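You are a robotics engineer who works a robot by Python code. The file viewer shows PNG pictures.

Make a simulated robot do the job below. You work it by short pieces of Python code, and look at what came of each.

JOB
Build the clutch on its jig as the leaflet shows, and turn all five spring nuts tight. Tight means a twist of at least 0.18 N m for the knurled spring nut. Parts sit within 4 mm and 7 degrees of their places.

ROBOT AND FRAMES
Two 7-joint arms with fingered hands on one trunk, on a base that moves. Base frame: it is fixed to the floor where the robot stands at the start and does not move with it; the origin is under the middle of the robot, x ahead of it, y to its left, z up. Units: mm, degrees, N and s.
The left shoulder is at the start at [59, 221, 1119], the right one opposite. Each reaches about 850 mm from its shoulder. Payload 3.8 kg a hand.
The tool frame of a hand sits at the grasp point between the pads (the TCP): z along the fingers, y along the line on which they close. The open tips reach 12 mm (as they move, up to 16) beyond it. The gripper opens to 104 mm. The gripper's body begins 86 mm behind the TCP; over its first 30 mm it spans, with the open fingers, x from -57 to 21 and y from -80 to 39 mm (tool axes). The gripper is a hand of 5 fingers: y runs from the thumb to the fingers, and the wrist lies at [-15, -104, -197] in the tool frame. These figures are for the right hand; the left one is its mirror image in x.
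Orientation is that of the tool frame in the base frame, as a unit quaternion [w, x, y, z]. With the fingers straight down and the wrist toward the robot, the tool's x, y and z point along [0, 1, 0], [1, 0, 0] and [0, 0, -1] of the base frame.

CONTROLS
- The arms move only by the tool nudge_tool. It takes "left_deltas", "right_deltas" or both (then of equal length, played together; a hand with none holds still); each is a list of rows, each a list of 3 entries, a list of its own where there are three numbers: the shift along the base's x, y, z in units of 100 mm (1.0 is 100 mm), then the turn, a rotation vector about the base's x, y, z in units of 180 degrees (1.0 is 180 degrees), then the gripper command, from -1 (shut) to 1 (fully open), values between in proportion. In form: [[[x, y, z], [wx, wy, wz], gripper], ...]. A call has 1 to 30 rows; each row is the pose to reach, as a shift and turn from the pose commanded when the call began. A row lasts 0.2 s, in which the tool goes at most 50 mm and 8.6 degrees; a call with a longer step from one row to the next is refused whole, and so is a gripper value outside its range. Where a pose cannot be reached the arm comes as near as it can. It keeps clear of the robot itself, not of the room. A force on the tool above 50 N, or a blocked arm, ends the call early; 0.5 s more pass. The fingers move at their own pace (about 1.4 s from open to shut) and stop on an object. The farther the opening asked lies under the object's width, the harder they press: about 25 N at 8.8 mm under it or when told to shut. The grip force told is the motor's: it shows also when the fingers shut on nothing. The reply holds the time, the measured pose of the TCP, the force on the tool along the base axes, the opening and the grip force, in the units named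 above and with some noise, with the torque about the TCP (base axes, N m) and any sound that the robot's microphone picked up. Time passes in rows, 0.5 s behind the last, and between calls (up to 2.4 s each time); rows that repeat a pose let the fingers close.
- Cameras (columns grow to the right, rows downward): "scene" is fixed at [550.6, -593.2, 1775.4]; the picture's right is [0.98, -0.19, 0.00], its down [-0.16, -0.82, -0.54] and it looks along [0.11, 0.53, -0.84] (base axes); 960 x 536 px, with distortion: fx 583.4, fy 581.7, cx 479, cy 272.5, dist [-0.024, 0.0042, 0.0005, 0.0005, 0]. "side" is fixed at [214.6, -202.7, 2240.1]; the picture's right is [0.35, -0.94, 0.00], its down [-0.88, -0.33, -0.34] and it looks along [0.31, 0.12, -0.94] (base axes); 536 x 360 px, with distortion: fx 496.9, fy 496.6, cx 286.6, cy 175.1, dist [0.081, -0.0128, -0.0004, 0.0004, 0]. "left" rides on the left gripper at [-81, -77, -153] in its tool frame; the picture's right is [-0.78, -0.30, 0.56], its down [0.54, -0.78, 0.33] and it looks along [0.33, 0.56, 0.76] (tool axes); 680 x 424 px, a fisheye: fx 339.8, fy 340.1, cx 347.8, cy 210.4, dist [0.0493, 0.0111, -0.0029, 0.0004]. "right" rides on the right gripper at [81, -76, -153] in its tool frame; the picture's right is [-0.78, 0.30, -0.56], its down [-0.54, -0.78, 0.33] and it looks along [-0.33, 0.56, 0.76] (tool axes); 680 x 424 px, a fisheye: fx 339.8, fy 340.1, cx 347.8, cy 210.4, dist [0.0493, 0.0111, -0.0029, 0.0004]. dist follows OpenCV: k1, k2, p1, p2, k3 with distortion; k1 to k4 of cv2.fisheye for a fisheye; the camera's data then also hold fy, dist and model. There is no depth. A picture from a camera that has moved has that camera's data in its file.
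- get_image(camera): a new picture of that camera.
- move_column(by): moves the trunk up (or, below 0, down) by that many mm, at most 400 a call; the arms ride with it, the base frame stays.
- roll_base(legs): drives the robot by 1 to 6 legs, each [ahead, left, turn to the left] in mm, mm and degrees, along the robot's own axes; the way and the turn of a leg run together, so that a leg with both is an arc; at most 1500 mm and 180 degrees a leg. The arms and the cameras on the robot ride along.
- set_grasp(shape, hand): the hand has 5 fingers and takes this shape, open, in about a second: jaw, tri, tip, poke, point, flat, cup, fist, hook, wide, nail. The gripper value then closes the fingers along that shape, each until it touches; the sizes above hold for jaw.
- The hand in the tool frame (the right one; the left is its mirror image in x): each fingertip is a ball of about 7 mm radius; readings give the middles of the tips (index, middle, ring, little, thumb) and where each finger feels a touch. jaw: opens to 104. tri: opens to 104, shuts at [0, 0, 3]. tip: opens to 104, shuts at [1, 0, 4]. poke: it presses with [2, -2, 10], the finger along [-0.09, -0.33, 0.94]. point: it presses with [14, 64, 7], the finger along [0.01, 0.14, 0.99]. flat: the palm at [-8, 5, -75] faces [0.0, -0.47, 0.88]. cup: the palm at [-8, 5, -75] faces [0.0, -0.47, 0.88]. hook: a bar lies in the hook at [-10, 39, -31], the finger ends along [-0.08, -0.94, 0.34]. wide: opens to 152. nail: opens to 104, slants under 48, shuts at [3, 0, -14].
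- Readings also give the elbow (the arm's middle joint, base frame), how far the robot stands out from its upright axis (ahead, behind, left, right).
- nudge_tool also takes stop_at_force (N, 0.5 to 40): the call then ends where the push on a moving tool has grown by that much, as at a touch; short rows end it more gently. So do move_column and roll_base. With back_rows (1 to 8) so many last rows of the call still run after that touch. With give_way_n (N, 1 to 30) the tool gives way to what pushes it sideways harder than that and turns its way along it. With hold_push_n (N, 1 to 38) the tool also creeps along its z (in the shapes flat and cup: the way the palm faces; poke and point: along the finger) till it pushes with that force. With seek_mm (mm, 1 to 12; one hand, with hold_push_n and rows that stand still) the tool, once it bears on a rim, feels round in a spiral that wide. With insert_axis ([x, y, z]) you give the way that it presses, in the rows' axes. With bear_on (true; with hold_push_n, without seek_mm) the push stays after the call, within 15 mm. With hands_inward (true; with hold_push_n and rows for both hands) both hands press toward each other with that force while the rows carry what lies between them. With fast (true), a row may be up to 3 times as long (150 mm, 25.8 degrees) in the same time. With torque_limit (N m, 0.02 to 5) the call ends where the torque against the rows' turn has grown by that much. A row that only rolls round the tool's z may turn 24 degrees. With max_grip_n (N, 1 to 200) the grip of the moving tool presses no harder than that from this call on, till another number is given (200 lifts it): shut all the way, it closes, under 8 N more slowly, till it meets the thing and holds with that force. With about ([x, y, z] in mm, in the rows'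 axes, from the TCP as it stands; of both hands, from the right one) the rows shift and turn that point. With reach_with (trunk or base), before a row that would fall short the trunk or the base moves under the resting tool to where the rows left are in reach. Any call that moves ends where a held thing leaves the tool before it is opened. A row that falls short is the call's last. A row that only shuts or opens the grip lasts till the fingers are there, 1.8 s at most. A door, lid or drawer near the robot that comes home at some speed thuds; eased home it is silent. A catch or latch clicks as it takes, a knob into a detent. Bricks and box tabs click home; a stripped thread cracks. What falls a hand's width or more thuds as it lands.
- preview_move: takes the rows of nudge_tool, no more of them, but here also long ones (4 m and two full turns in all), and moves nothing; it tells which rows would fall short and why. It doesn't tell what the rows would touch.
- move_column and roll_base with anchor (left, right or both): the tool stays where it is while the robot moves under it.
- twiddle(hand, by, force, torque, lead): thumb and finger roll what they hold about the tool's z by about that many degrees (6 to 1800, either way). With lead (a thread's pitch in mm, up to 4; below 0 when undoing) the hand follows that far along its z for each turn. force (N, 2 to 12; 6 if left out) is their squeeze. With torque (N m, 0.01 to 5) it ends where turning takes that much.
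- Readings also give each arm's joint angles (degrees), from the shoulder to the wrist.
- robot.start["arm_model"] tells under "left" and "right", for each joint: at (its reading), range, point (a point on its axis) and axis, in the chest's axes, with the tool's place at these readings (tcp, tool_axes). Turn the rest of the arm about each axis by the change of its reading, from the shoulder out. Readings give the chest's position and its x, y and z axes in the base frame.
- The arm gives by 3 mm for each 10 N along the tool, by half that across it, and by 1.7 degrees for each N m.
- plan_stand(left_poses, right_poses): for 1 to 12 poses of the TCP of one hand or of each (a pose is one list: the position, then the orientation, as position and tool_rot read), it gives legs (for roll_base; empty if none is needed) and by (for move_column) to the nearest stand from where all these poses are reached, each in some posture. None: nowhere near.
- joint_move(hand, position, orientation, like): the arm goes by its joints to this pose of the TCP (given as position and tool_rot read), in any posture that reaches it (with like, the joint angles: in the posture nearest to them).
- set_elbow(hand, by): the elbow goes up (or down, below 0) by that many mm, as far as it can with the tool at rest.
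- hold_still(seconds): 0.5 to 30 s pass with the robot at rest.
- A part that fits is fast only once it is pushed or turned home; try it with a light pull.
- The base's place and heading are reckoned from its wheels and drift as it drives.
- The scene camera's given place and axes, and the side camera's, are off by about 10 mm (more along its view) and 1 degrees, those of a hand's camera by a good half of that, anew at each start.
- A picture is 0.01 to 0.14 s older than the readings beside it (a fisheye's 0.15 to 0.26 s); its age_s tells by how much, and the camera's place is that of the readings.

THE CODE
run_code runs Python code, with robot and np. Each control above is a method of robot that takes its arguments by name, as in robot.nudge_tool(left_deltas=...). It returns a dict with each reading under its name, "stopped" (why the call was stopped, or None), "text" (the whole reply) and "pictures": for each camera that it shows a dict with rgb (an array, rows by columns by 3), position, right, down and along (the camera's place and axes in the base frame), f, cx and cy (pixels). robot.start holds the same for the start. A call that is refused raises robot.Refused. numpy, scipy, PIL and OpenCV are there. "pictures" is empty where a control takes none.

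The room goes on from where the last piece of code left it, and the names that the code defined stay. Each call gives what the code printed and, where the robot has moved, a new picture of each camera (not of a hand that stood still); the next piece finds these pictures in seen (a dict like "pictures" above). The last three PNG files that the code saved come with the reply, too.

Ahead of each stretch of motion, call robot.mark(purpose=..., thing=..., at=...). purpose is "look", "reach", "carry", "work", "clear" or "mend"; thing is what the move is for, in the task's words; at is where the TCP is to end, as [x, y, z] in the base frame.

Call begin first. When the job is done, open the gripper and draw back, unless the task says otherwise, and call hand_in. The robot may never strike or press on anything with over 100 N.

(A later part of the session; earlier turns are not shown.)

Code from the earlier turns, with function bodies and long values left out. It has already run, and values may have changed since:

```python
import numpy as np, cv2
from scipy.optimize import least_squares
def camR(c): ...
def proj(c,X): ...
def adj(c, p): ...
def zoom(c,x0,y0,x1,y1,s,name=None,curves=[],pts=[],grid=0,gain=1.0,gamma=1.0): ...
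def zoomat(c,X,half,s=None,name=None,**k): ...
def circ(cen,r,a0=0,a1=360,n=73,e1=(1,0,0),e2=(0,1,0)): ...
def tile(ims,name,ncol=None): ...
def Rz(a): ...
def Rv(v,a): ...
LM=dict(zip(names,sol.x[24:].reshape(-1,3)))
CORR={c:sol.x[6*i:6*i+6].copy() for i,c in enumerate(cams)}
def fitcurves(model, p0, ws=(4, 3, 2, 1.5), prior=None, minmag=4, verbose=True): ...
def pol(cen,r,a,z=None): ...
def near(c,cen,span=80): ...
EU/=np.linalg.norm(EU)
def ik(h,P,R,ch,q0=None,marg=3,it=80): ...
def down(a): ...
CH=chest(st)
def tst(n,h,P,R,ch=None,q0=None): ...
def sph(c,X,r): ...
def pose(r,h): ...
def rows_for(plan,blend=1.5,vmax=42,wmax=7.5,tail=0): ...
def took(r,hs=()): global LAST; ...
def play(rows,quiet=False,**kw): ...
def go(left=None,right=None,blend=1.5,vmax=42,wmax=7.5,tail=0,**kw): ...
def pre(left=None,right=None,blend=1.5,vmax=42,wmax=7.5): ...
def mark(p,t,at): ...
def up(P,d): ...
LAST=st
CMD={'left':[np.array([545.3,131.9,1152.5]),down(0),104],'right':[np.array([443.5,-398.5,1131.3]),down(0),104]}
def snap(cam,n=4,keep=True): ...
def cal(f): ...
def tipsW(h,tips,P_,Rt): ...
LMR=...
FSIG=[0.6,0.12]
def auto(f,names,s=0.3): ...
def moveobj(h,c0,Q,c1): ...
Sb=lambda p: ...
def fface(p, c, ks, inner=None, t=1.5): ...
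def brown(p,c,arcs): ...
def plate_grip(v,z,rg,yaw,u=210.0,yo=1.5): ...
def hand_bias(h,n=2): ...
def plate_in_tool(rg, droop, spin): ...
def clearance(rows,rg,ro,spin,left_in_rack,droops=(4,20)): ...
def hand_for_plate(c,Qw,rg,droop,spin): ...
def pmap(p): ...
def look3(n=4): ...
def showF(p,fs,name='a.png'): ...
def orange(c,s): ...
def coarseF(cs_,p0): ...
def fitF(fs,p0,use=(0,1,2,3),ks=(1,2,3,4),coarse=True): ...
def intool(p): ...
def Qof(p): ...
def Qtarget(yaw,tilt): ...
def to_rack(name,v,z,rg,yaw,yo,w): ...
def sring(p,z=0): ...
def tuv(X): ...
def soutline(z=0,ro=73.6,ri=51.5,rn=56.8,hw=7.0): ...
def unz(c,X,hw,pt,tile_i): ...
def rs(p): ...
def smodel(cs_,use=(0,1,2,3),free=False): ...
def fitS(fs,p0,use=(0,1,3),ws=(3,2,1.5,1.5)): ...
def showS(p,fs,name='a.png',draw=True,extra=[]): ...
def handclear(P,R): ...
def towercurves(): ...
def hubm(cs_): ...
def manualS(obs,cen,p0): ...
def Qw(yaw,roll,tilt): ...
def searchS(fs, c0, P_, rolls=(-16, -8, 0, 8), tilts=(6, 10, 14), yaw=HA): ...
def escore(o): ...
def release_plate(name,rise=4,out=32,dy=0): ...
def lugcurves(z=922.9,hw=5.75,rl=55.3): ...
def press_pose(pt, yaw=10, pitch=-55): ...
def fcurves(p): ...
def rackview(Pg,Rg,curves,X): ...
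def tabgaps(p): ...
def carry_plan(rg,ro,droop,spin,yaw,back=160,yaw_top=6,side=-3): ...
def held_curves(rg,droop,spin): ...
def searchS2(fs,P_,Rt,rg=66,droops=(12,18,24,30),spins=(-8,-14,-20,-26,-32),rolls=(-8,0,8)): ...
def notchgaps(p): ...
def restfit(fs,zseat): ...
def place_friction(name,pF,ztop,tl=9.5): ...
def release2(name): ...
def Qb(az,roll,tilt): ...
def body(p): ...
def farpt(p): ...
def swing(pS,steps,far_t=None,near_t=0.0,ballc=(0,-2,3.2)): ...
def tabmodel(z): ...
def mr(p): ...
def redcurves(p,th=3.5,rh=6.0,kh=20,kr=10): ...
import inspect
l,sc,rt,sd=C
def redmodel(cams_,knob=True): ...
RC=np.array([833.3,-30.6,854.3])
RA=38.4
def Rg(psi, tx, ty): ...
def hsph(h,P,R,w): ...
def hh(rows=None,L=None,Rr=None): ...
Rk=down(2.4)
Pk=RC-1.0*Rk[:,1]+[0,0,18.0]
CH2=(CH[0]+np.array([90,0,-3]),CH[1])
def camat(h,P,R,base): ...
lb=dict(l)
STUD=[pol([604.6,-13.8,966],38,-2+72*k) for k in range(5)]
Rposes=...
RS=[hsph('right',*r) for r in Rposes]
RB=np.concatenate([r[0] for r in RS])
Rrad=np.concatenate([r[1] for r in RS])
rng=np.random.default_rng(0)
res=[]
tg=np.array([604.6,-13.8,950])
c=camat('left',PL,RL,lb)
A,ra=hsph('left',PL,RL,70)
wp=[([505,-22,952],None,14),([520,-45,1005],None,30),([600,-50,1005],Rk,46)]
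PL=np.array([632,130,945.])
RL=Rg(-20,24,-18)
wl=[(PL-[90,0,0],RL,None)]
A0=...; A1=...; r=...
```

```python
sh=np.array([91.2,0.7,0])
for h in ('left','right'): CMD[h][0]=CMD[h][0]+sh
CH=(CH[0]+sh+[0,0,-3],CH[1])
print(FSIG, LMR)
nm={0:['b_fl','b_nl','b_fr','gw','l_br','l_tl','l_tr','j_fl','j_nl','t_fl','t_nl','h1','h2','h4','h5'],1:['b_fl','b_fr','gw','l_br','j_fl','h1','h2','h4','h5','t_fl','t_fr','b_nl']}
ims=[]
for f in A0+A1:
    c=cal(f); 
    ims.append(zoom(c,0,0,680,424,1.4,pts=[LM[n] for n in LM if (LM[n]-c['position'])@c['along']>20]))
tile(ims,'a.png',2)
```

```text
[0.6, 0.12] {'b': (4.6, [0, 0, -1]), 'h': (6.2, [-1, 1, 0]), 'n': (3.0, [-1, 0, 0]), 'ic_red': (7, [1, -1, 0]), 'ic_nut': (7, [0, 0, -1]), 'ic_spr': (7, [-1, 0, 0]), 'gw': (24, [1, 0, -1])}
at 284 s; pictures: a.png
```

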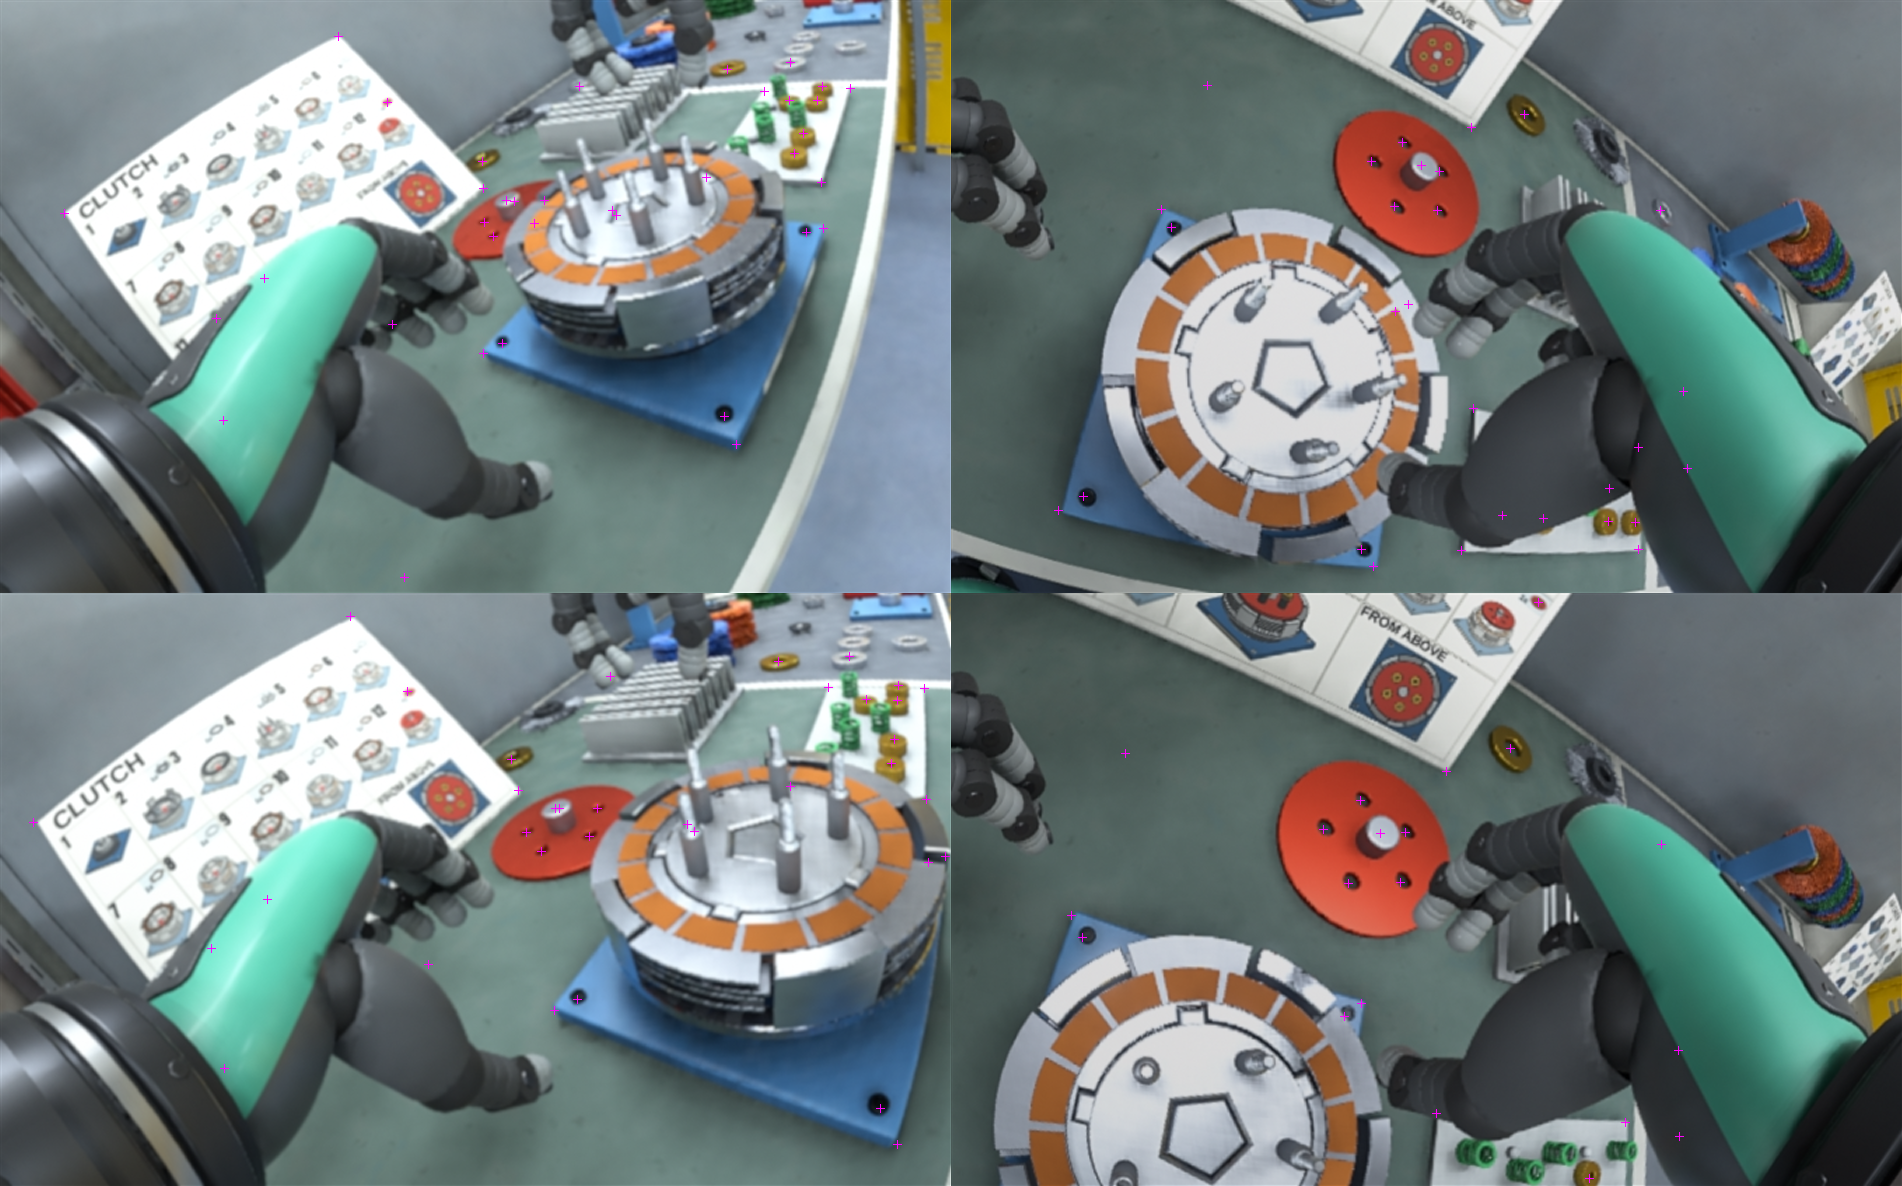

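```python
vis=[['b_fl','b_nl','b_nr','gw','l_br','l_tl','l_tr','j_fl','j_nl','t_nl','t_nr','ic_red'],
     ['b_fl','b_nl','b_nr','gw','l_br','j_fl','j_nl','h1','h2','h4','h5','t_nl','t_nr'],
     ['b_fl','b_nl','gw','l_br','l_tl','l_tr','j_fl','j_nl','t_nr','ic_red','h1','h5','h3'],
     ['b_fl','b_fr','gw','l_br','j_fl','h1','h2','h4','h5','ic_red']]
def posefit(f,pri=(3,3,3,.3,.3,.3),show=True):
    ns=[n for n in f['obs'] if n in LM]; uv=np.array([f['obs'][n][:2] for n in ns]); s=np.array([f['obs'][n][2] for n in ns]); X=np.array([LM[n] for n in ns])
    def r(d): return np.r_[((proj(adj(f,CORR[f['name']]+d),X)-uv)/s[:,None]).ravel(),d/np.array(pri)]
    o=least_squares(r,np.zeros(6),loss='soft_l1',f_scale=1.5); f['d']=o.x
    if show: print(f['name'],'d',o.x,{n:np.round(e,1).tolist() for n,e in zip(ns,proj(cal(f),X)-uv)})
def wshift(f,X):
    # where a point that the readings put at X really is
    a=adj(f,CORR[f['name']]); b=cal(f); return b['position']+camR(b)@(camR(a).T@(X-a['position']))-X
for f,v in zip(A0+A1,vis):
    auto(f,v); posefit(f); auto(f,v); posefit(f); print('\n shift at tcp',wshift(f,f['reading'][0]),'at jig',wshift(f,tg),'at red',wshift(f,RC))
```

```text
b_fl [-0.1 -1.7]; b_nl [-0.1 -2.4]; b_nr [-0.5 -2.1]; gw [ 1.  -0.7]; l_br [ 0.1 -1.1]; l_tl [ 0.3 -0.7]; l_tr [ 0.3 -0.4]; j_fl [ 1.  -1.1]; j_nl [ 0.9 -2.6]; t_nl [-0.4 -0.8]; t_nr [ 3.9 -3.8]; ic_red [-0.  -0.3]; 
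left d [ 0.77  1.46 -0.35 -0.02 -0.13  0.13] {'b_fl': [0.1, 0.1], 'b_nl': [0.0, -0.0], 'b_nr': [0.3, 0.1], 'gw': [-0.8, 0.0], 'l_br': [0.0, 0.3], 'l_tl': [0.4, 0.5], 'l_tr': [-0.3, 0.1], 'j_fl': [-0.9, -0.5], 'j_nl': [-0.9, 0.1], 't_nl': [0.2, -1.1], 't_nr': [-4.0, 2.2], 'ic_red': [0.1, -0.2]}
b_fl [-0.1 -0.1]; b_nl [-0.  0.]; b_nr [-0.3 -0.1]; gw [ 0.8 -0. ]; l_br [-0.  -0.3]; l_tl [-0.4 -0.5]; l_tr [ 0.3 -0.1]; j_fl [0.9 0.5]; j_nl [ 0.9 -0.1]; t_nl [-0.2  1.1]; ic_red [-0.1  0.2]; 
left d [ 0.77  1.46 -0.35 -0.02 -0.13  0.13] {'b_fl': [0.1, 0.1], 'b_nl': [0.0, -0.0], 'b_nr': [0.3, 0.1], 'gw': [-0.8, 0.0], 'l_br': [0.0, 0.3], 'l_tl': [0.4, 0.5], 'l_tr': [-0.3, 0.1], 'j_fl': [-0.9, -0.5], 'j_nl': [-0.9, 0.1], 't_nl': [0.2, -1.1], 't_nr': [-4.0, 2.2], 'ic_red': [0.1, -0.2]}

 shift at tcp [-0.92  0.72 -1.06] at jig [-0.84  0.74 -1.36] at red [-0.69  1.16 -1.07]
b_fl [2.  0.4]; b_nl [2.8 0.8]; b_nr [1.8 0.2]; gw [1.7 0.9]; l_br [1.6 0.2]; j_fl [ 2.6 -0. ]; j_nl [2.7 0.9]; h1 [1.8 0.3]; h2 [1.6 0.3]; h4 [1.8 0.7]; h5 [1.8 0.4]; t_nl [2.2 0.3]; 
right d [-1.81 -1.23 -0.54 -0.1  -0.02 -0.09] {'b_fl': [0.2, 0.1], 'b_nl': [-0.2, -0.1], 'b_nr': [0.2, 0.0], 'gw': [-0.4, -0.6], 'l_br': [-0.0, 0.1], 'j_fl': [-0.4, 0.5], 'j_nl': [-0.2, -0.2], 'h1': [-0.0, 0.1], 'h2': [0.1, 0.1], 'h4': [-0.1, -0.2], 'h5': [0.1, 0.0], 't_nl': [-0.6, -0.1]}
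b_fl [-0.2 -0.1]; b_nl [0.2 0.1]; b_nr [-0.2 -0. ]; gw [0.4 0.6]; l_br [ 0.  -0.1]; j_fl [ 0.4 -0.5]; j_nl [0.2 0.2]; h1 [ 0.  -0.1]; h2 [-0.1 -0.1]; h4 [0.1 0.2]; h5 [-0.1 -0. ]; t_nl [0.6 0.1]; 
right d [-1.81 -1.23 -0.54 -0.1  -0.02 -0.09] {'b_fl': [0.2, 0.1], 'b_nl': [-0.2, -0.1], 'b_nr': [0.2, 0.0], 'gw': [-0.4, -0.6], 'l_br': [-0.0, 0.1], 'j_fl': [-0.4, 0.5], 'j_nl': [-0.2, -0.2], 'h1': [-0.0, 0.1], 'h2': [0.1, 0.1], 'h4': [-0.1, -0.2], 'h5': [0.1, 0.0], 't_nl': [-0.6, -0.1]}

 shift at tcp [-0.25  2.11 -0.25] at jig [-0.37  2.05 -0.31] at red [-0.56  2.03 -0.75]
b_fl [ 0.4 -1.7]; b_nl [-1.8 -3.4]; gw [ 2.7 -0.2]; l_br [1.1 1.6]; l_tl [ 3.2 -0.3]; l_tr [1.7 0.6]; j_fl [ 2.2 -0.9]; j_nl [-1.3 -3.6]; ic_red [1.4 0.7]; h1 [ 1.2 -0.9]; h5 [13.8  7.4]; h3 [-1.6  0.3]; 
left d [-0.86  1.05 -3.32  0.09 -0.11 -0.03] {'b_fl': [0.4, 0.0], 'b_nl': [0.1, 0.1], 'gw': [-1.7, 0.7], 'l_br': [-0.0, -1.2], 'l_tl': [-0.1, -0.0], 'l_tr': [0.1, 0.3], 'j_fl': [-1.1, -0.8], 'j_nl': [-0.5, -0.1], 'ic_red': [0.2, 0.1], 'h1': [-0.1, 0.8], 'h5': [-13.1, -7.4], 'h3': [2.4, -0.1]}
b_fl [-0.5 -0. ]; b_nl [-0.1 -0.1]; gw [ 1.7 -0.7]; l_br [0.  1.2]; l_tl [0.1 0. ]; l_tr [-0.1 -0.3]; j_fl [1.1 0.8]; j_nl [0.5 0.1]; ic_red [-0.2 -0.1]; h1 [ 0.1 -0.7]; h5 [13.7  7.7]; h3 [-2.3  0. ]; 
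left d [-0.83  1.04 -3.31  0.09 -0.11 -0.03] {'b_fl': [0.4, 0.0], 'b_nl': [0.1, 0.1], 'gw': [-1.7, 0.7], 'l_br': [-0.0, -1.3], 'l_tl': [-0.1, -0.0], 'l_tr': [0.0, 0.3], 'j_fl': [-1.1, -0.8], 'j_nl': [-0.5, -0.1], 'ic_red': [0.1, 0.0], 'h1': [-0.1, 0.7], 'h5': [-13.7, -7.8], 'h3': [2.3, -0.1]}

 shift at tcp [-2.39  2.05  1.61] at jig [-2.25  2.02  1.62] at red [-2.02  2.24  2.13]
b_fl [ 3.3 -1.8]; b_fr [ 3.  -2.5]; gw [0.4 0.7]; l_br [ 0.6 -0.3]; j_fl [ 3.3 -1.6]; h1 [ 1.8 -1. ]; h2 [ 1.4 -0.5]; h4 [ 1.7 -1.2]; h5 [ 1.8 -1.3]; ic_red [0.  0.4]; 
right d [-2.32  2.76 -2.45  0.2   0.12  0.2 ] {'b_fl': [0.1, -0.0], 'b_fr': [-0.5, 0.3], 'gw': [-0.3, -0.8], 'l_br': [0.1, -0.1], 'j_fl': [0.0, -0.1], 'h1': [0.1, 0.1], 'h2': [0.1, -0.2], 'h4': [-0.1, -0.0], 'h5': [0.2, 0.0], 'ic_red': [-0.1, -0.0]}
b_fl [-0.1  0. ]; b_fr [ 0.5 -0.3]; gw [0.3 0.8]; l_br [-0.1  0.1]; j_fl [-0.   0.1]; h1 [-0.1 -0.1]; h2 [-0.1  0.2]; h4 [0.1 0. ]; h5 [-0.2 -0. ]; ic_red [0.1 0. ]; 
right d [-2.32  2.76 -2.45  0.2   0.12  0.2 ] {'b_fl': [0.1, -0.0], 'b_fr': [-0.5, 0.3], 'gw': [-0.3, -0.8], 'l_br': [0.1, -0.1], 'j_fl': [0.0, -0.1], 'h1': [0.1, 0.1], 'h2': [0.1, -0.2], 'h4': [-0.1, -0.0], 'h5': [0.2, 0.0], 'ic_red': [-0.1, -0.0]}

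 shift at tcp [-3.62  1.09 -0.11] at jig [-3.31  1.29 -0.48] at red [-2.86  1.14  0.63]
at 284 s; pictures: none, as the robot has not moved
```

```python
for n in ('h5','h3','t_nr'):
    A1[0]['obs'].pop(n,None); A0[0]['obs'].pop(n,None)
posefit(A1[0],show=False)
L13=A1[0]
ODO=np.array([-2.5,0.9,0])
Pc=Pk-ODO+[0,0,1.5]
r=go(right=[([810,-34,955],None,None),(up(Pc,35),None,None),(Pc,None,None,22)],tail=2)
C=[cal(c) for c in look3(4)]; l,sc,rt,sd=C
def tipcurves(c,h='right',r=None,off=None,idx=(0,1,4),rad=7):
    r=r or LAST; P,R=pose(r,h); X=tipsW(h,r[h+'_fingertips'],P+(ODO if off is None else off),R)
    return [(sph(c,X[i],rad),1) for i in idx]
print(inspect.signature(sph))
ims=[zoomat(c,up(RC,18),h,s=620/(2*h),curves=tipcurves(c,off=np.zeros(3) if c is rt else None)+redcurves(np.r_[RC-(ODO if c is rt else 0),RA,0,0],kr=13.3),gamma=0.8) for c,h in ((l,50),(sc,40),(rt,90))]
tile(ims,'c.png')
```

```text
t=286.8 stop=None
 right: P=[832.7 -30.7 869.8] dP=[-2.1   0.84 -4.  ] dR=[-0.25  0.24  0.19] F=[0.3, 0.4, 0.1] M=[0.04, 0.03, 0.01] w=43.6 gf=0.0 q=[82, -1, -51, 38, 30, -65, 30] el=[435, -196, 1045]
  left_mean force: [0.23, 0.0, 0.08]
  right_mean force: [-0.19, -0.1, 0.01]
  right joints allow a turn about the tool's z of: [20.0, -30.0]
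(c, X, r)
at 287 s; pictures: scene, right, side, c.png
```

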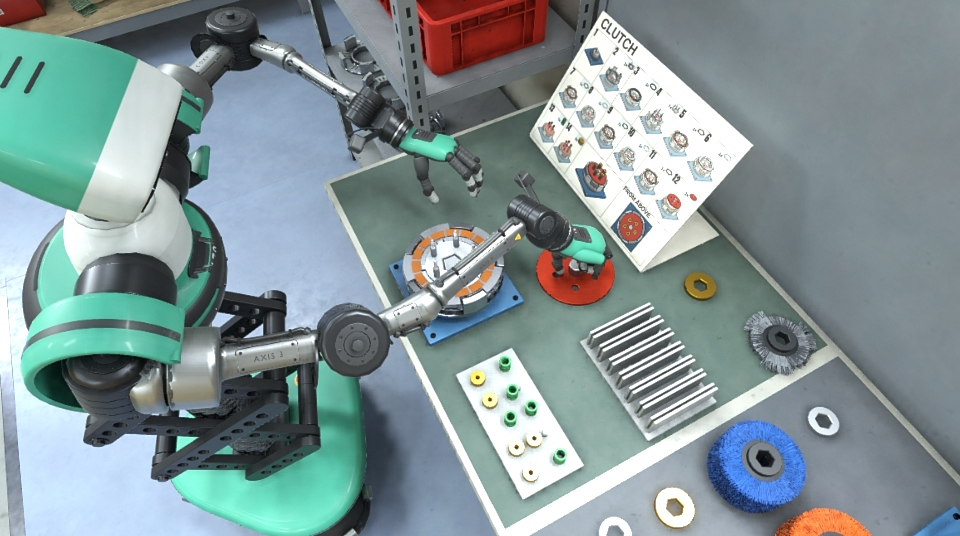

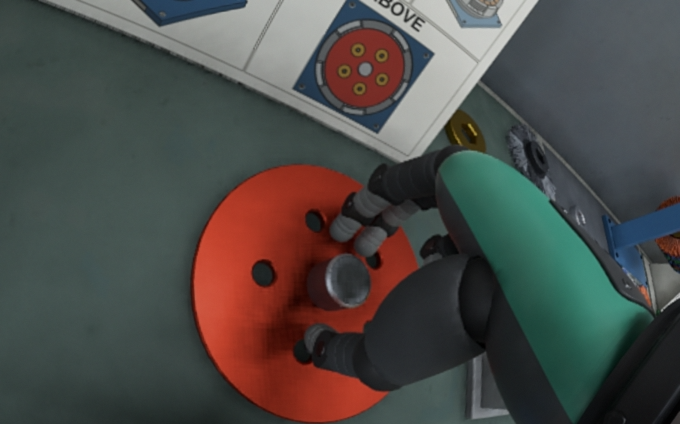

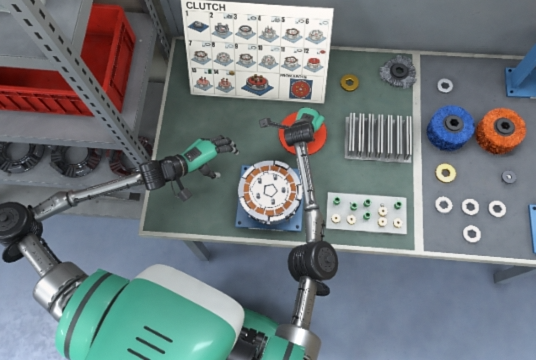

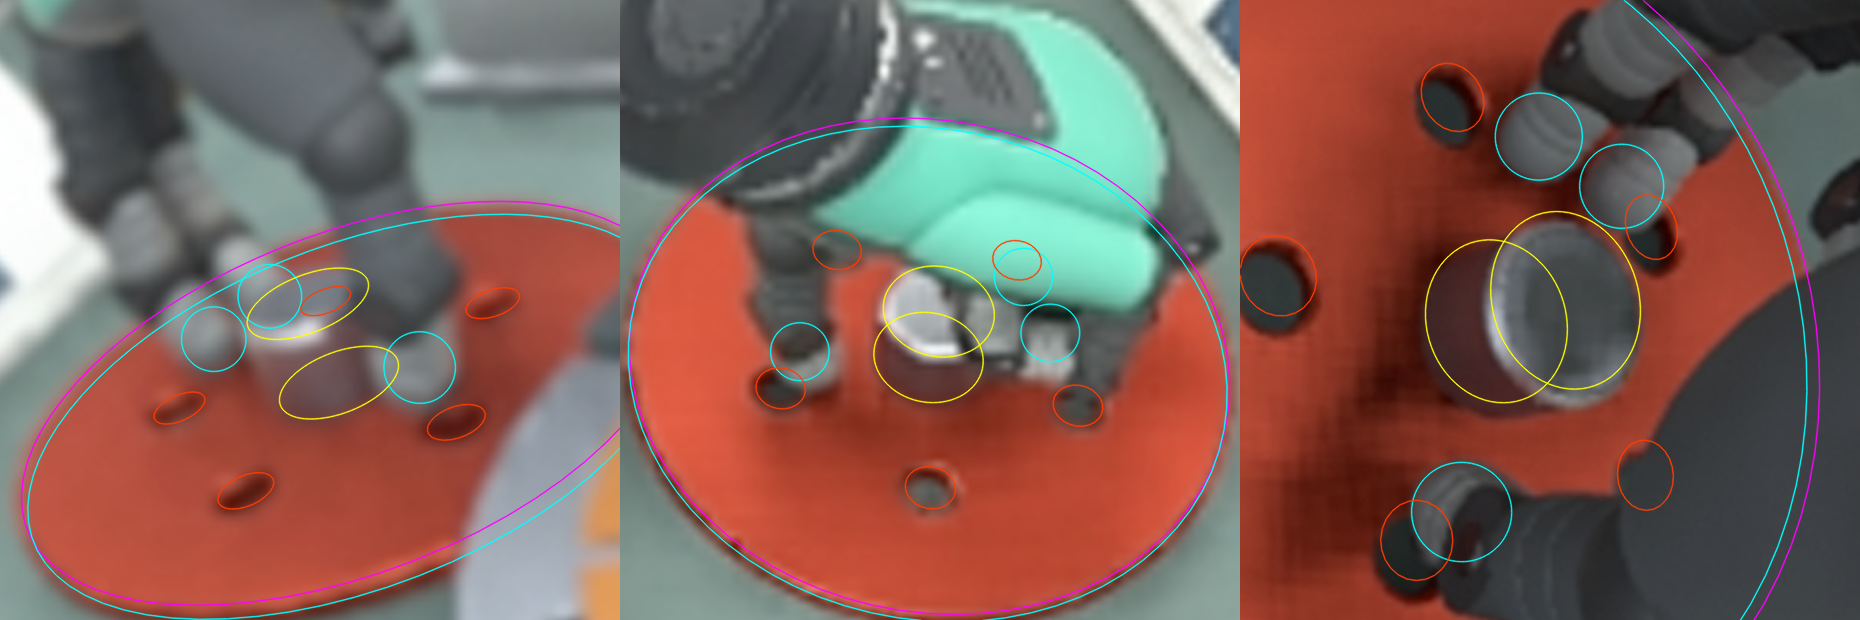

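```python
def redfit(cams_,p0,pri=(5,5,5,5,5,5),arcs=None,holes=range(5),ws=(5,3,2,1.5),knob=True,verbose=True):
    def m(p):
        W=pmap(p); o=[]
        for c in cams_:
            a0,a1=near(c,p0[:3],85)
            rim=W(circ([0,0,0],73.4,0,360,90)); o.append((c,rim,{'chw':[1,-1,0],'minmag':12}))
            for k in holes:
                o.append((c,W(circ(pol([0,0,0],38,72*k),6.1,a0-p0[3],a1-p0[3],11)),{'chw':[1,-1,0],'minmag':10}))
        return o
    return fitcurves(m,p0,ws=ws,prior=pri,verbose=verbose)
P,R=pose(LAST,'right')
p=redfit([rt],np.r_[RC,RA,0,0],pri=(5,5,5,3,.2,.2))
print('knob base in tool',R.T@(p[:3]-P), 'implied world-reading',RC-p[:3])
zoomat(rt,up(RC,10),140,name='c.png',curves=redcurves(p,kr=13.3)+tipcurves(rt,off=np.zeros(3)),gamma=0.7);
```

```text
fit [833.52 -32.08 853.91  38.55  -0.25  -0.37] n 108 med 0.19 inl 0.96
knob base in tool [-1.35  0.83 15.89] implied world-reading [-0.22  1.48  0.39]
at 287 s; pictures: c.png
```

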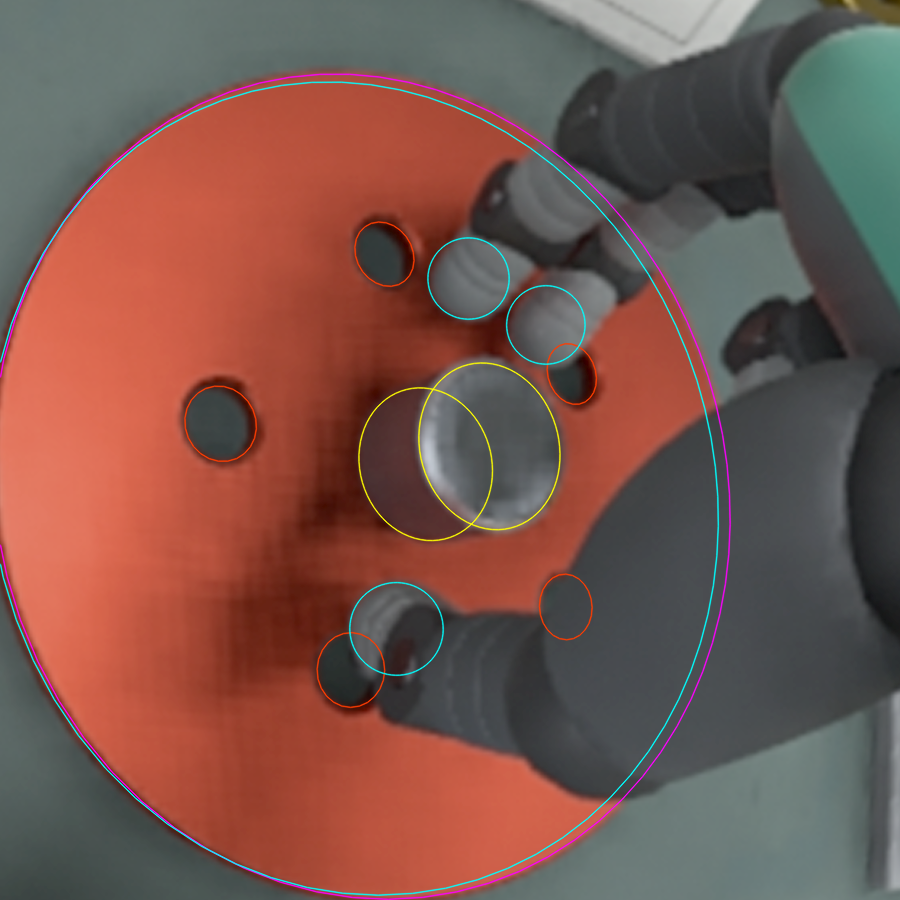

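```python
P1=CMD['right'][0]+Rk@np.array([-1.6,0.2,-2.1])
r=go(right=[(P1,None,32)],max_grip_n=12,quiet=True)
r=play({'right':[(P1,Rk,12)]*3},max_grip_n=12)
print(r['right_fingertips'])
if 18<r['right_width']<30:
    mark('carry','red pressure plate',[605,-14,961])
    r=go(right=[(up(P1,8),None,None,8),(up(P1,30),None,None,20)],tail=2)
    C=[cal(c) for c in look3(4)]; l,sc,rt,sd=C
    P,R=pose(LAST,'right')
    p=redfit([rt],np.r_[P+R@np.array([0,0.5,18]),RA,0,0],pri=(5,5,5,5,5,5))
    print('knob base in tool',R.T@(p[:3]-P),r['right_fingertips'])
    zoomat(rt,p[:3],140,name='c.png',curves=redcurves(p,kr=13.3)+tipcurves(rt,off=np.zeros(3)),gamma=0.7);
```

```text
t=289.7 stop=None
 right: P=[832.8 -32.2 873. ] dP=[-2.27  0.93 -2.9 ] dR=[-0.25  0.24  0.19] F=[0.3, 0.9, -0.2] M=[0.02, -0.03, 0.02] w=21.0 gf=11.7 q=[82, 0, -51, 39, 30, -66, 30] el=[436, -197, 1045]
  left_mean force: [0.3, 0.22, -0.17]
  right_mean force: [-0.22, 0.34, -0.09]
  right_touch: [[6.9, 13.4, 4.7], [-6.5, 10.6, 2.7], None, None, [0.5, -14.2, 3.3]]
  right joints allow a turn about the tool's z of: [20.0, -30.0]
[[8.4, 17.3, 4.4], [-8.9, 15.9, 4.0], [-24.7, -7.3, -60.1], [-36.2, -6.9, -67.0], [0.3, -19.6, 3.0]]
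t=291.0 stop=None
 right: P=[832.2 -32.7 902.8] dP=[-2.87  0.43 -3.1 ] dR=[-0.24  0.08  0.28] F=[-0.1, -0.5, -2.9] M=[0.0, -0.01, -0.01] w=19.9 gf=12.0 q=[85, 0, -50, 40, 31, -69, 29] el=[435, -196, 1053]
  left_mean force: [0.31, -0.05, -0.14]
  right_mean force: [-0.45, -0.11, -3.99]
  right_touch: [[7.3, 13.1, 3.9], [-5.5, 11.6, 3.1], None, None, [1.1, -13.9, 3.3]]
  right joints allow a turn about the tool's z of: [20.0, -30.0]
fit [832.93 -31.44 884.38  39.06  -0.76   0.91] n 100 med 0.15 inl 0.95
knob base in tool [ 1.3   0.81 18.41] [[10.3, 16.2, 5.0], [-8.9, 15.9, 4.0], [-25.4, -4.0, -66.3], [-36.7, -6.3, -70.0], [0.3, -19.6, 3.0]]
at 291 s; pictures: scene, right, side, c.png
```

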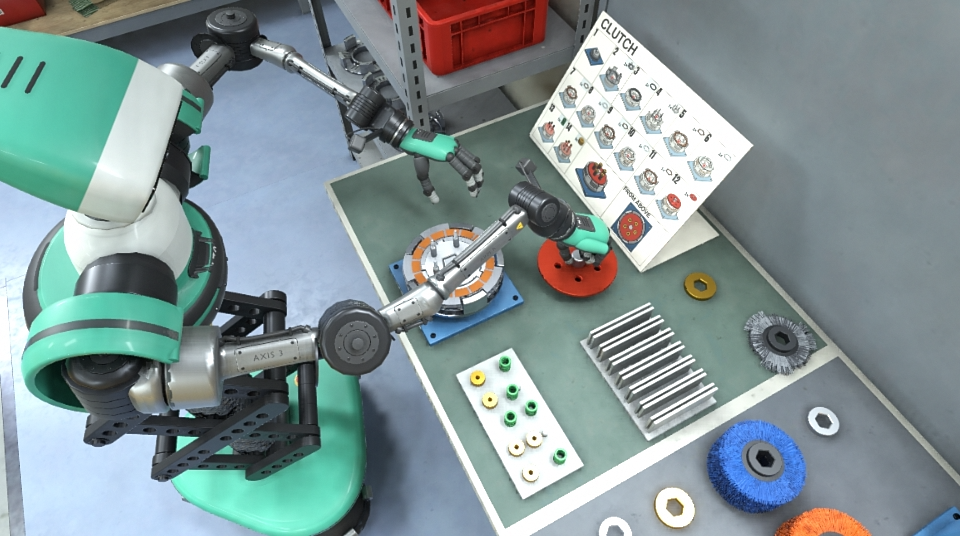

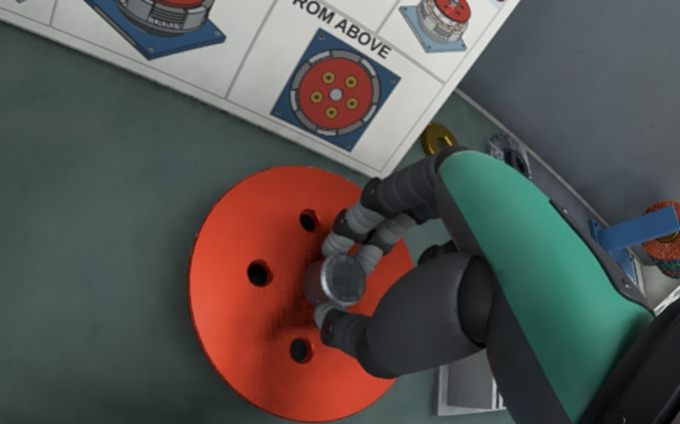

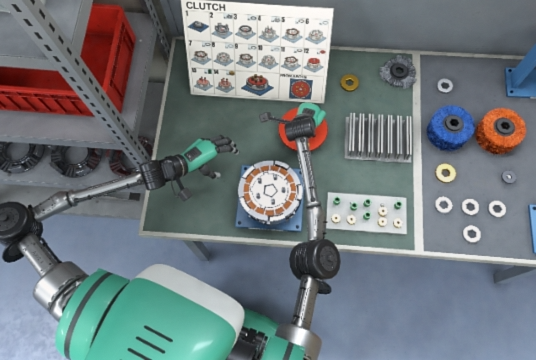

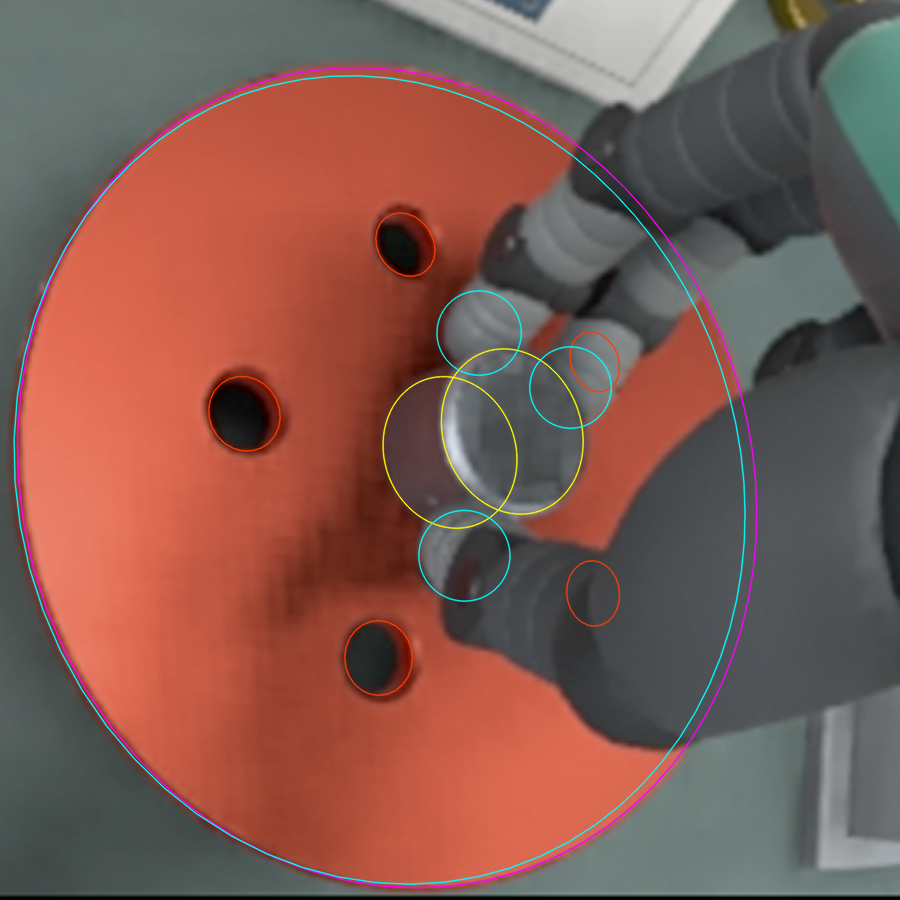

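```python
ODO=np.array([-1.3,1.2,0])
c0=CMD['right'][0]+CMD['right'][1]@np.array([1.3,0.8,18.4])
HC3=np.array([604.6,-13.8,0])
def wpred(c,a): 
    P_,R_=moveobj('right',c0,Rz(a),c); return P_,R_
tgt=HC3+[0,0,978]-ODO+[1,0,2]
wp=[(*wpred([818,-30,945],2),None,30),(*wpred([760,-25,994],9),None),(*wpred(up(tgt,12)+[25,0,0],29),None),(*wpred(tgt,31),None,15)]
print(hh(rows_for({'right':wp},vmax=36,blend=2)))
r=go(right=wp,vmax=36,blend=2,tail=2)
C=[cal(c) for c in look3(4)]; l,sc,rt,sd=C
P,R=pose(LAST,'right')
pr=redfit([rt],np.r_[P+R@np.array([1.3,0.8,18.4]),70,0,0],pri=(5,5,5,5,5,5))
print('knob base in tool',R.T@(pr[:3]-P),r['right_fingertips'])
def studcurves(hc=HC3,a=-2):
    o=[]
    for k in range(5):
        s=pol(hc,38,a+72*k); o+=[(circ([s[0],s[1],966],3,n=17),4),(circ([s[0],s[1],945],5.2,n=17),4)]
    return o
ims=[zoomat(c,[605,-14,965],h,s=620/(2*h),curves=redcurves(pr+np.r_[ODO*(c is not rt),0,0,0],kr=13.3)+studcurves(),gamma=0.8) for c,h in ((l,125),(sc,60),(rt,140))]
tile(ims,'c.png')
```

```text
[84, 90, 101, 114, 129, 128, 113, 96, 86, 84, 85, 85]
t=293.9 stop=None
 right: P=[606.7 -16.2 994.8] dP=[-0.25  0.33 -3.6 ] dR=[-0.21 -0.15  0.29] F=[-0.4, 0.6, -3.6] M=[0.01, -0.03, -0.02] w=20.3 gf=12.2 q=[71, 24, -44, 110, 51, -96, 26] el=[402, -320, 998]
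  left_mean force: [-0.44, 0.04, 0.03]
  right_mean force: [0.13, 0.26, -3.87]
  right_touch: [[7.4, 12.7, 4.2], [-7.6, 11.1, 2.6], None, None, [0.1, -12.8, 2.1]]
  right joints allow a turn about the tool's z of: [170.0, -140.0]
fit [607.03 -15.37 976.41  68.27  -1.47   0.05] n 101 med 0.26 inl 0.84
knob base in tool [ 0.59  0.74 18.39] [[7.8, 16.8, 4.5], [-8.9, 15.9, 4.0], [-25.4, -4.0, -66.3], [-36.7, -6.3, -70.0], [0.3, -19.6, 3.0]]
at 294 s; pictures: scene, right, side, c.png
```

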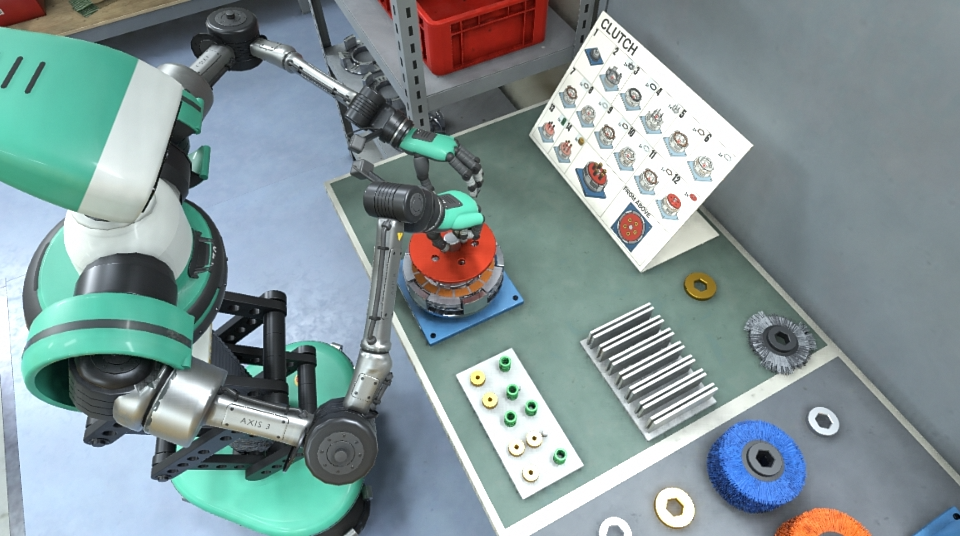

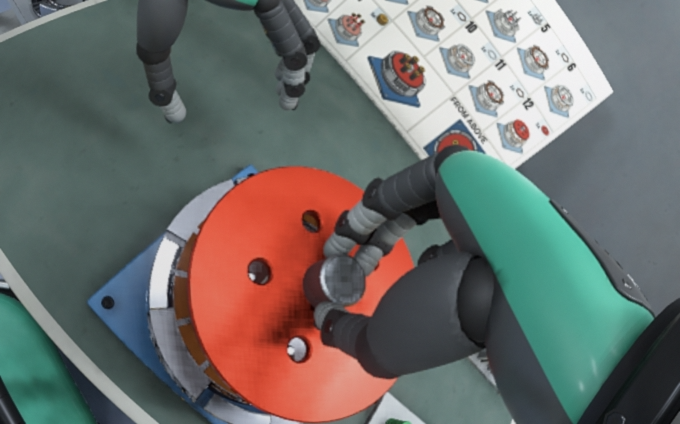

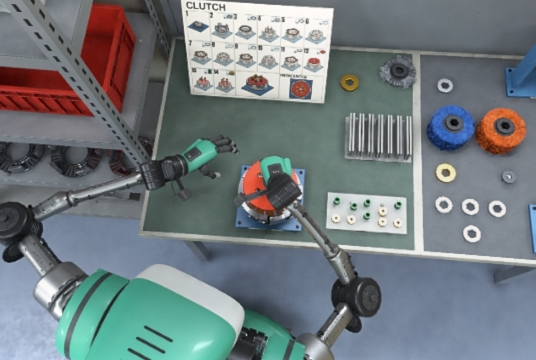

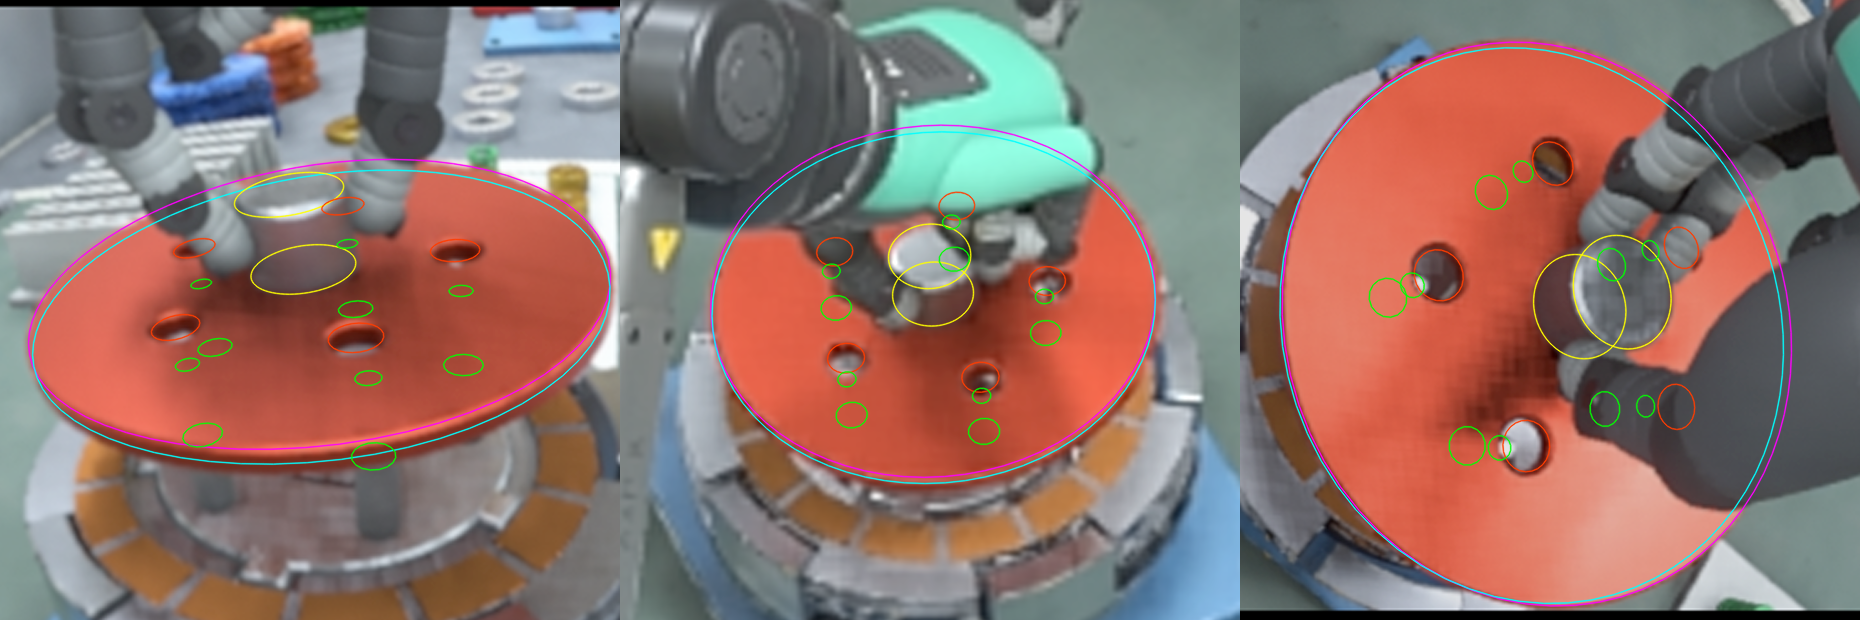

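```python
def lookL(n=4,names=('b_fl','b_nl','l_tl','l_tr','j_fl','j_nl','ic_red'),show=False):
    C=look3(n); f=C[0]; f['d']=L13['d'].copy(); f['obs']={}
    import io,contextlib
    with contextlib.redirect_stdout(io.StringIO()): auto(f,names)
    ns=[k for k in f['obs'] if k in L13['obs']]; c0_=cal(L13)
    X=np.array([LM[k] for k in ns]); uv=np.array([np.array(f['obs'][k][:2])-np.array(L13['obs'][k][:2]) for k in ns])+proj(c0_,X)
    s=np.array([f['obs'][k][2] for k in ns])
    o=least_squares(lambda d:np.r_[((proj(adj(f,CORR['left']+L13['d']+d),X)-uv)/s[:,None]).ravel(),d/np.array([.6,.6,.6,.1,.1,.1])],np.zeros(6),loss='cauchy',f_scale=1.5)
    f['d']=L13['d']+o.x
    if show: print('left cam drift',o.x,dict(zip(ns,np.round(uv-proj(c0_,X),1).tolist())))
    return [cal(c) for c in C]
l,sc,rt,sd=lookL(show=True)
def redfit2(cams_,p0,pri=(5,5,5,5,5,5),ws=(4,3,2,1.5),verbose=True):
    def m(p):
        W=pmap(p); o=[]
        for c in cams_:
            a0,a1=near(c,p0[:3],85)
            o.append((c,W(circ([0,0,0],73.4,a0+180-p0[3],a1+180-p0[3],45)),{'chw':[1,-1,0],'minmag':12}))
            o.append((c,W(circ([0,0,-4],73.4,a0+15-p0[3],a1-15-p0[3],40)),{'chw':[1,-1,0],'minmag':12}))
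            for k in range(5):
                o.append((c,W(circ(pol([0,0,0],38,72*k),6.1,a0-p0[3],a1-p0[3],11)),{'chw':[1,-1,0],'minmag':10}))
        return o
    return fitcurves(m,p0,ws=ws,prior=pri,verbose=verbose)
pw=redfit2([l,sc],pr+np.r_[ODO,0,0,0]); pw2=redfit2([l,sc,sd],pw)
# studs as the left camera saw them before
cL=cal(L13)
ims=[zoomat(cL,[605,-14,950],80,s=5,curves=studcurves(),gamma=1.2),zoomat(l,[605,-14,965],125,s=3.2,curves=redcurves(pw,kr=13.3,th=4),gamma=0.8)]
tile(ims,'c.png')
```

```text
left cam drift [-0.07  0.02  0.75 -0.02 -0.    0.01] {'b_fl': [0.4, -0.0], 'b_nl': [1.0, 0.4], 'l_tl': [-0.4, -0.1], 'l_tr': [0.1, -0.4], 'j_fl': [-0.3, -0.2], 'j_nl': [0.6, 0.6], 'ic_red': [-0.2, -0.3]}
fit [606.24 -14.52 975.23  68.38  -1.87  -0.62] n 200 med 0.29 inl 0.83
fit [606.32 -14.53 975.22  68.31  -1.89  -0.62] n 267 med 0.27 inl 0.82
at 294 s; pictures: c.png
```

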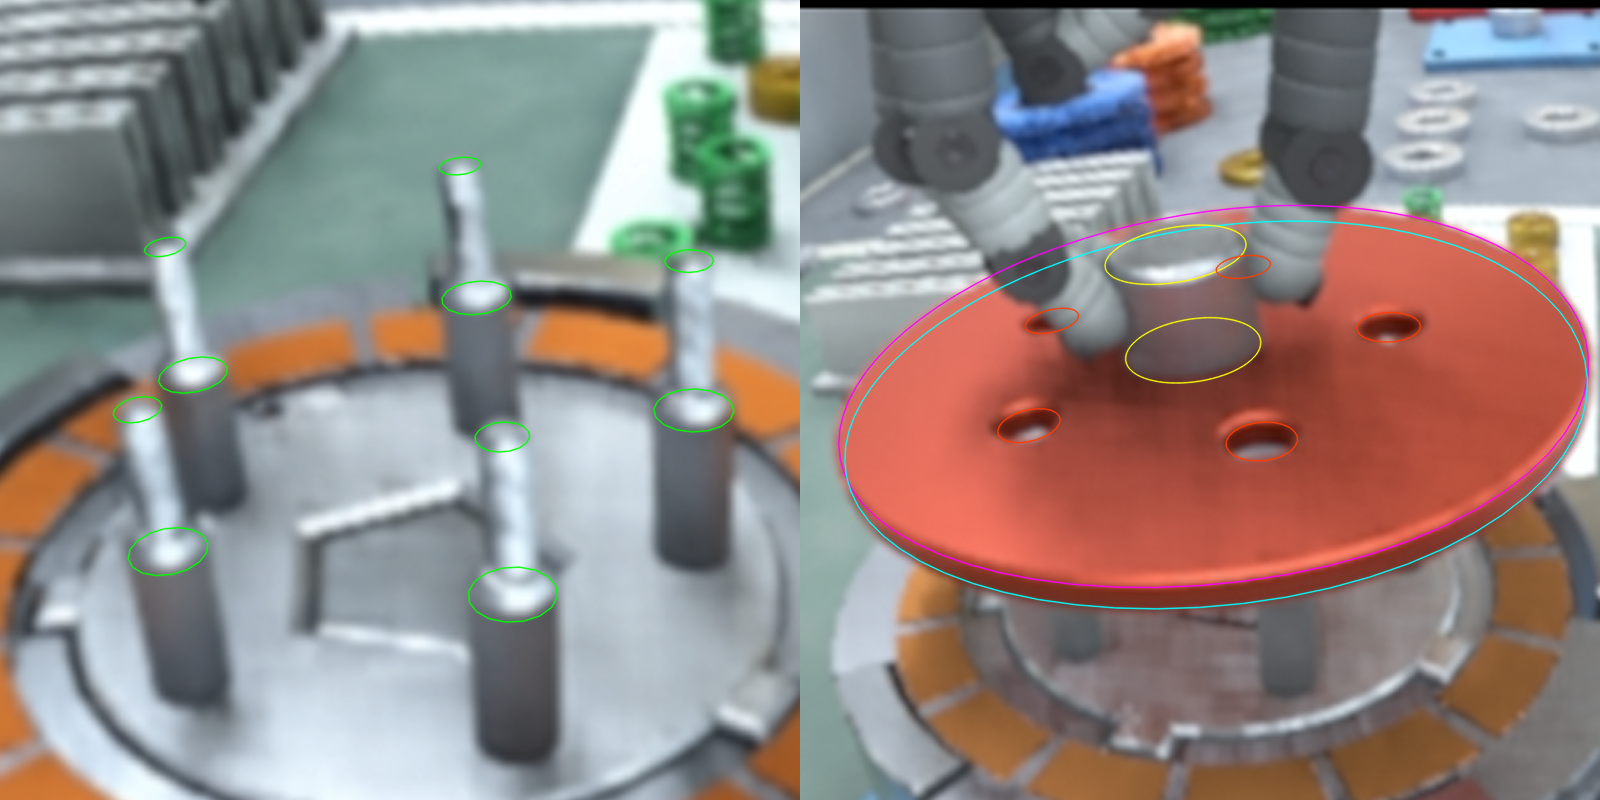

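```python
Q=Rv([1,0,0],1.5)@Rz(1.6); cw=np.array([606.2,-14.5,975.7])
off=CMD['right'][0]-(pose(LAST,'right')[0]+ODO)   # command minus world
def wp2(c): return moveobj('right',cw+off,Q,np.asarray(c,float)+off)
r=go(right=[(*wp2([604.6,-13.8,973]),None,4),(*wp2([604.6,-13.8,953]),None,5)],blend=1,tail=2,stop_at_force=4)
l,sc,rt,sd=lookL()
pw=redfit2([l,sc],np.r_[604.6,-13.8,953,70,0,0])
ims=[zoomat(c,[605,-14,960],h,s=620/(2*h),gamma=0.8) for c,h in ((l,85),(sc,40),(rt,110))]
tile(ims,'c.png')
```

```text
t=295.7 stop=None
 right: P=[603.  -16.6 973.7] dP=[-2.36 -0.25 -1.98] dR=[-0.43 -0.17 -0.03] F=[1.0, -0.3, -3.9] M=[0.0, -0.05, 0.02] w=19.1 gf=12.0 q=[67, 26, -44, 112, 50, -92, 25] el=[391, -331, 985]
  left_mean force: [-0.1, -0.23, -0.22]
  right_mean force: [0.88, 0.3, -3.65]
  right_touch: [[6.7, 12.6, 4.1], [-6.1, 12.1, 3.9], None, None, [1.4, -13.6, 2.3]]
  right joints allow a turn about the tool's z of: [160.0, -170.0]
fit [602.63 -14.65 953.08  70.06  -0.39  -0.56] n 200 med 0.23 inl 0.86
at 296 s; pictures: scene, right, side, c.png
```

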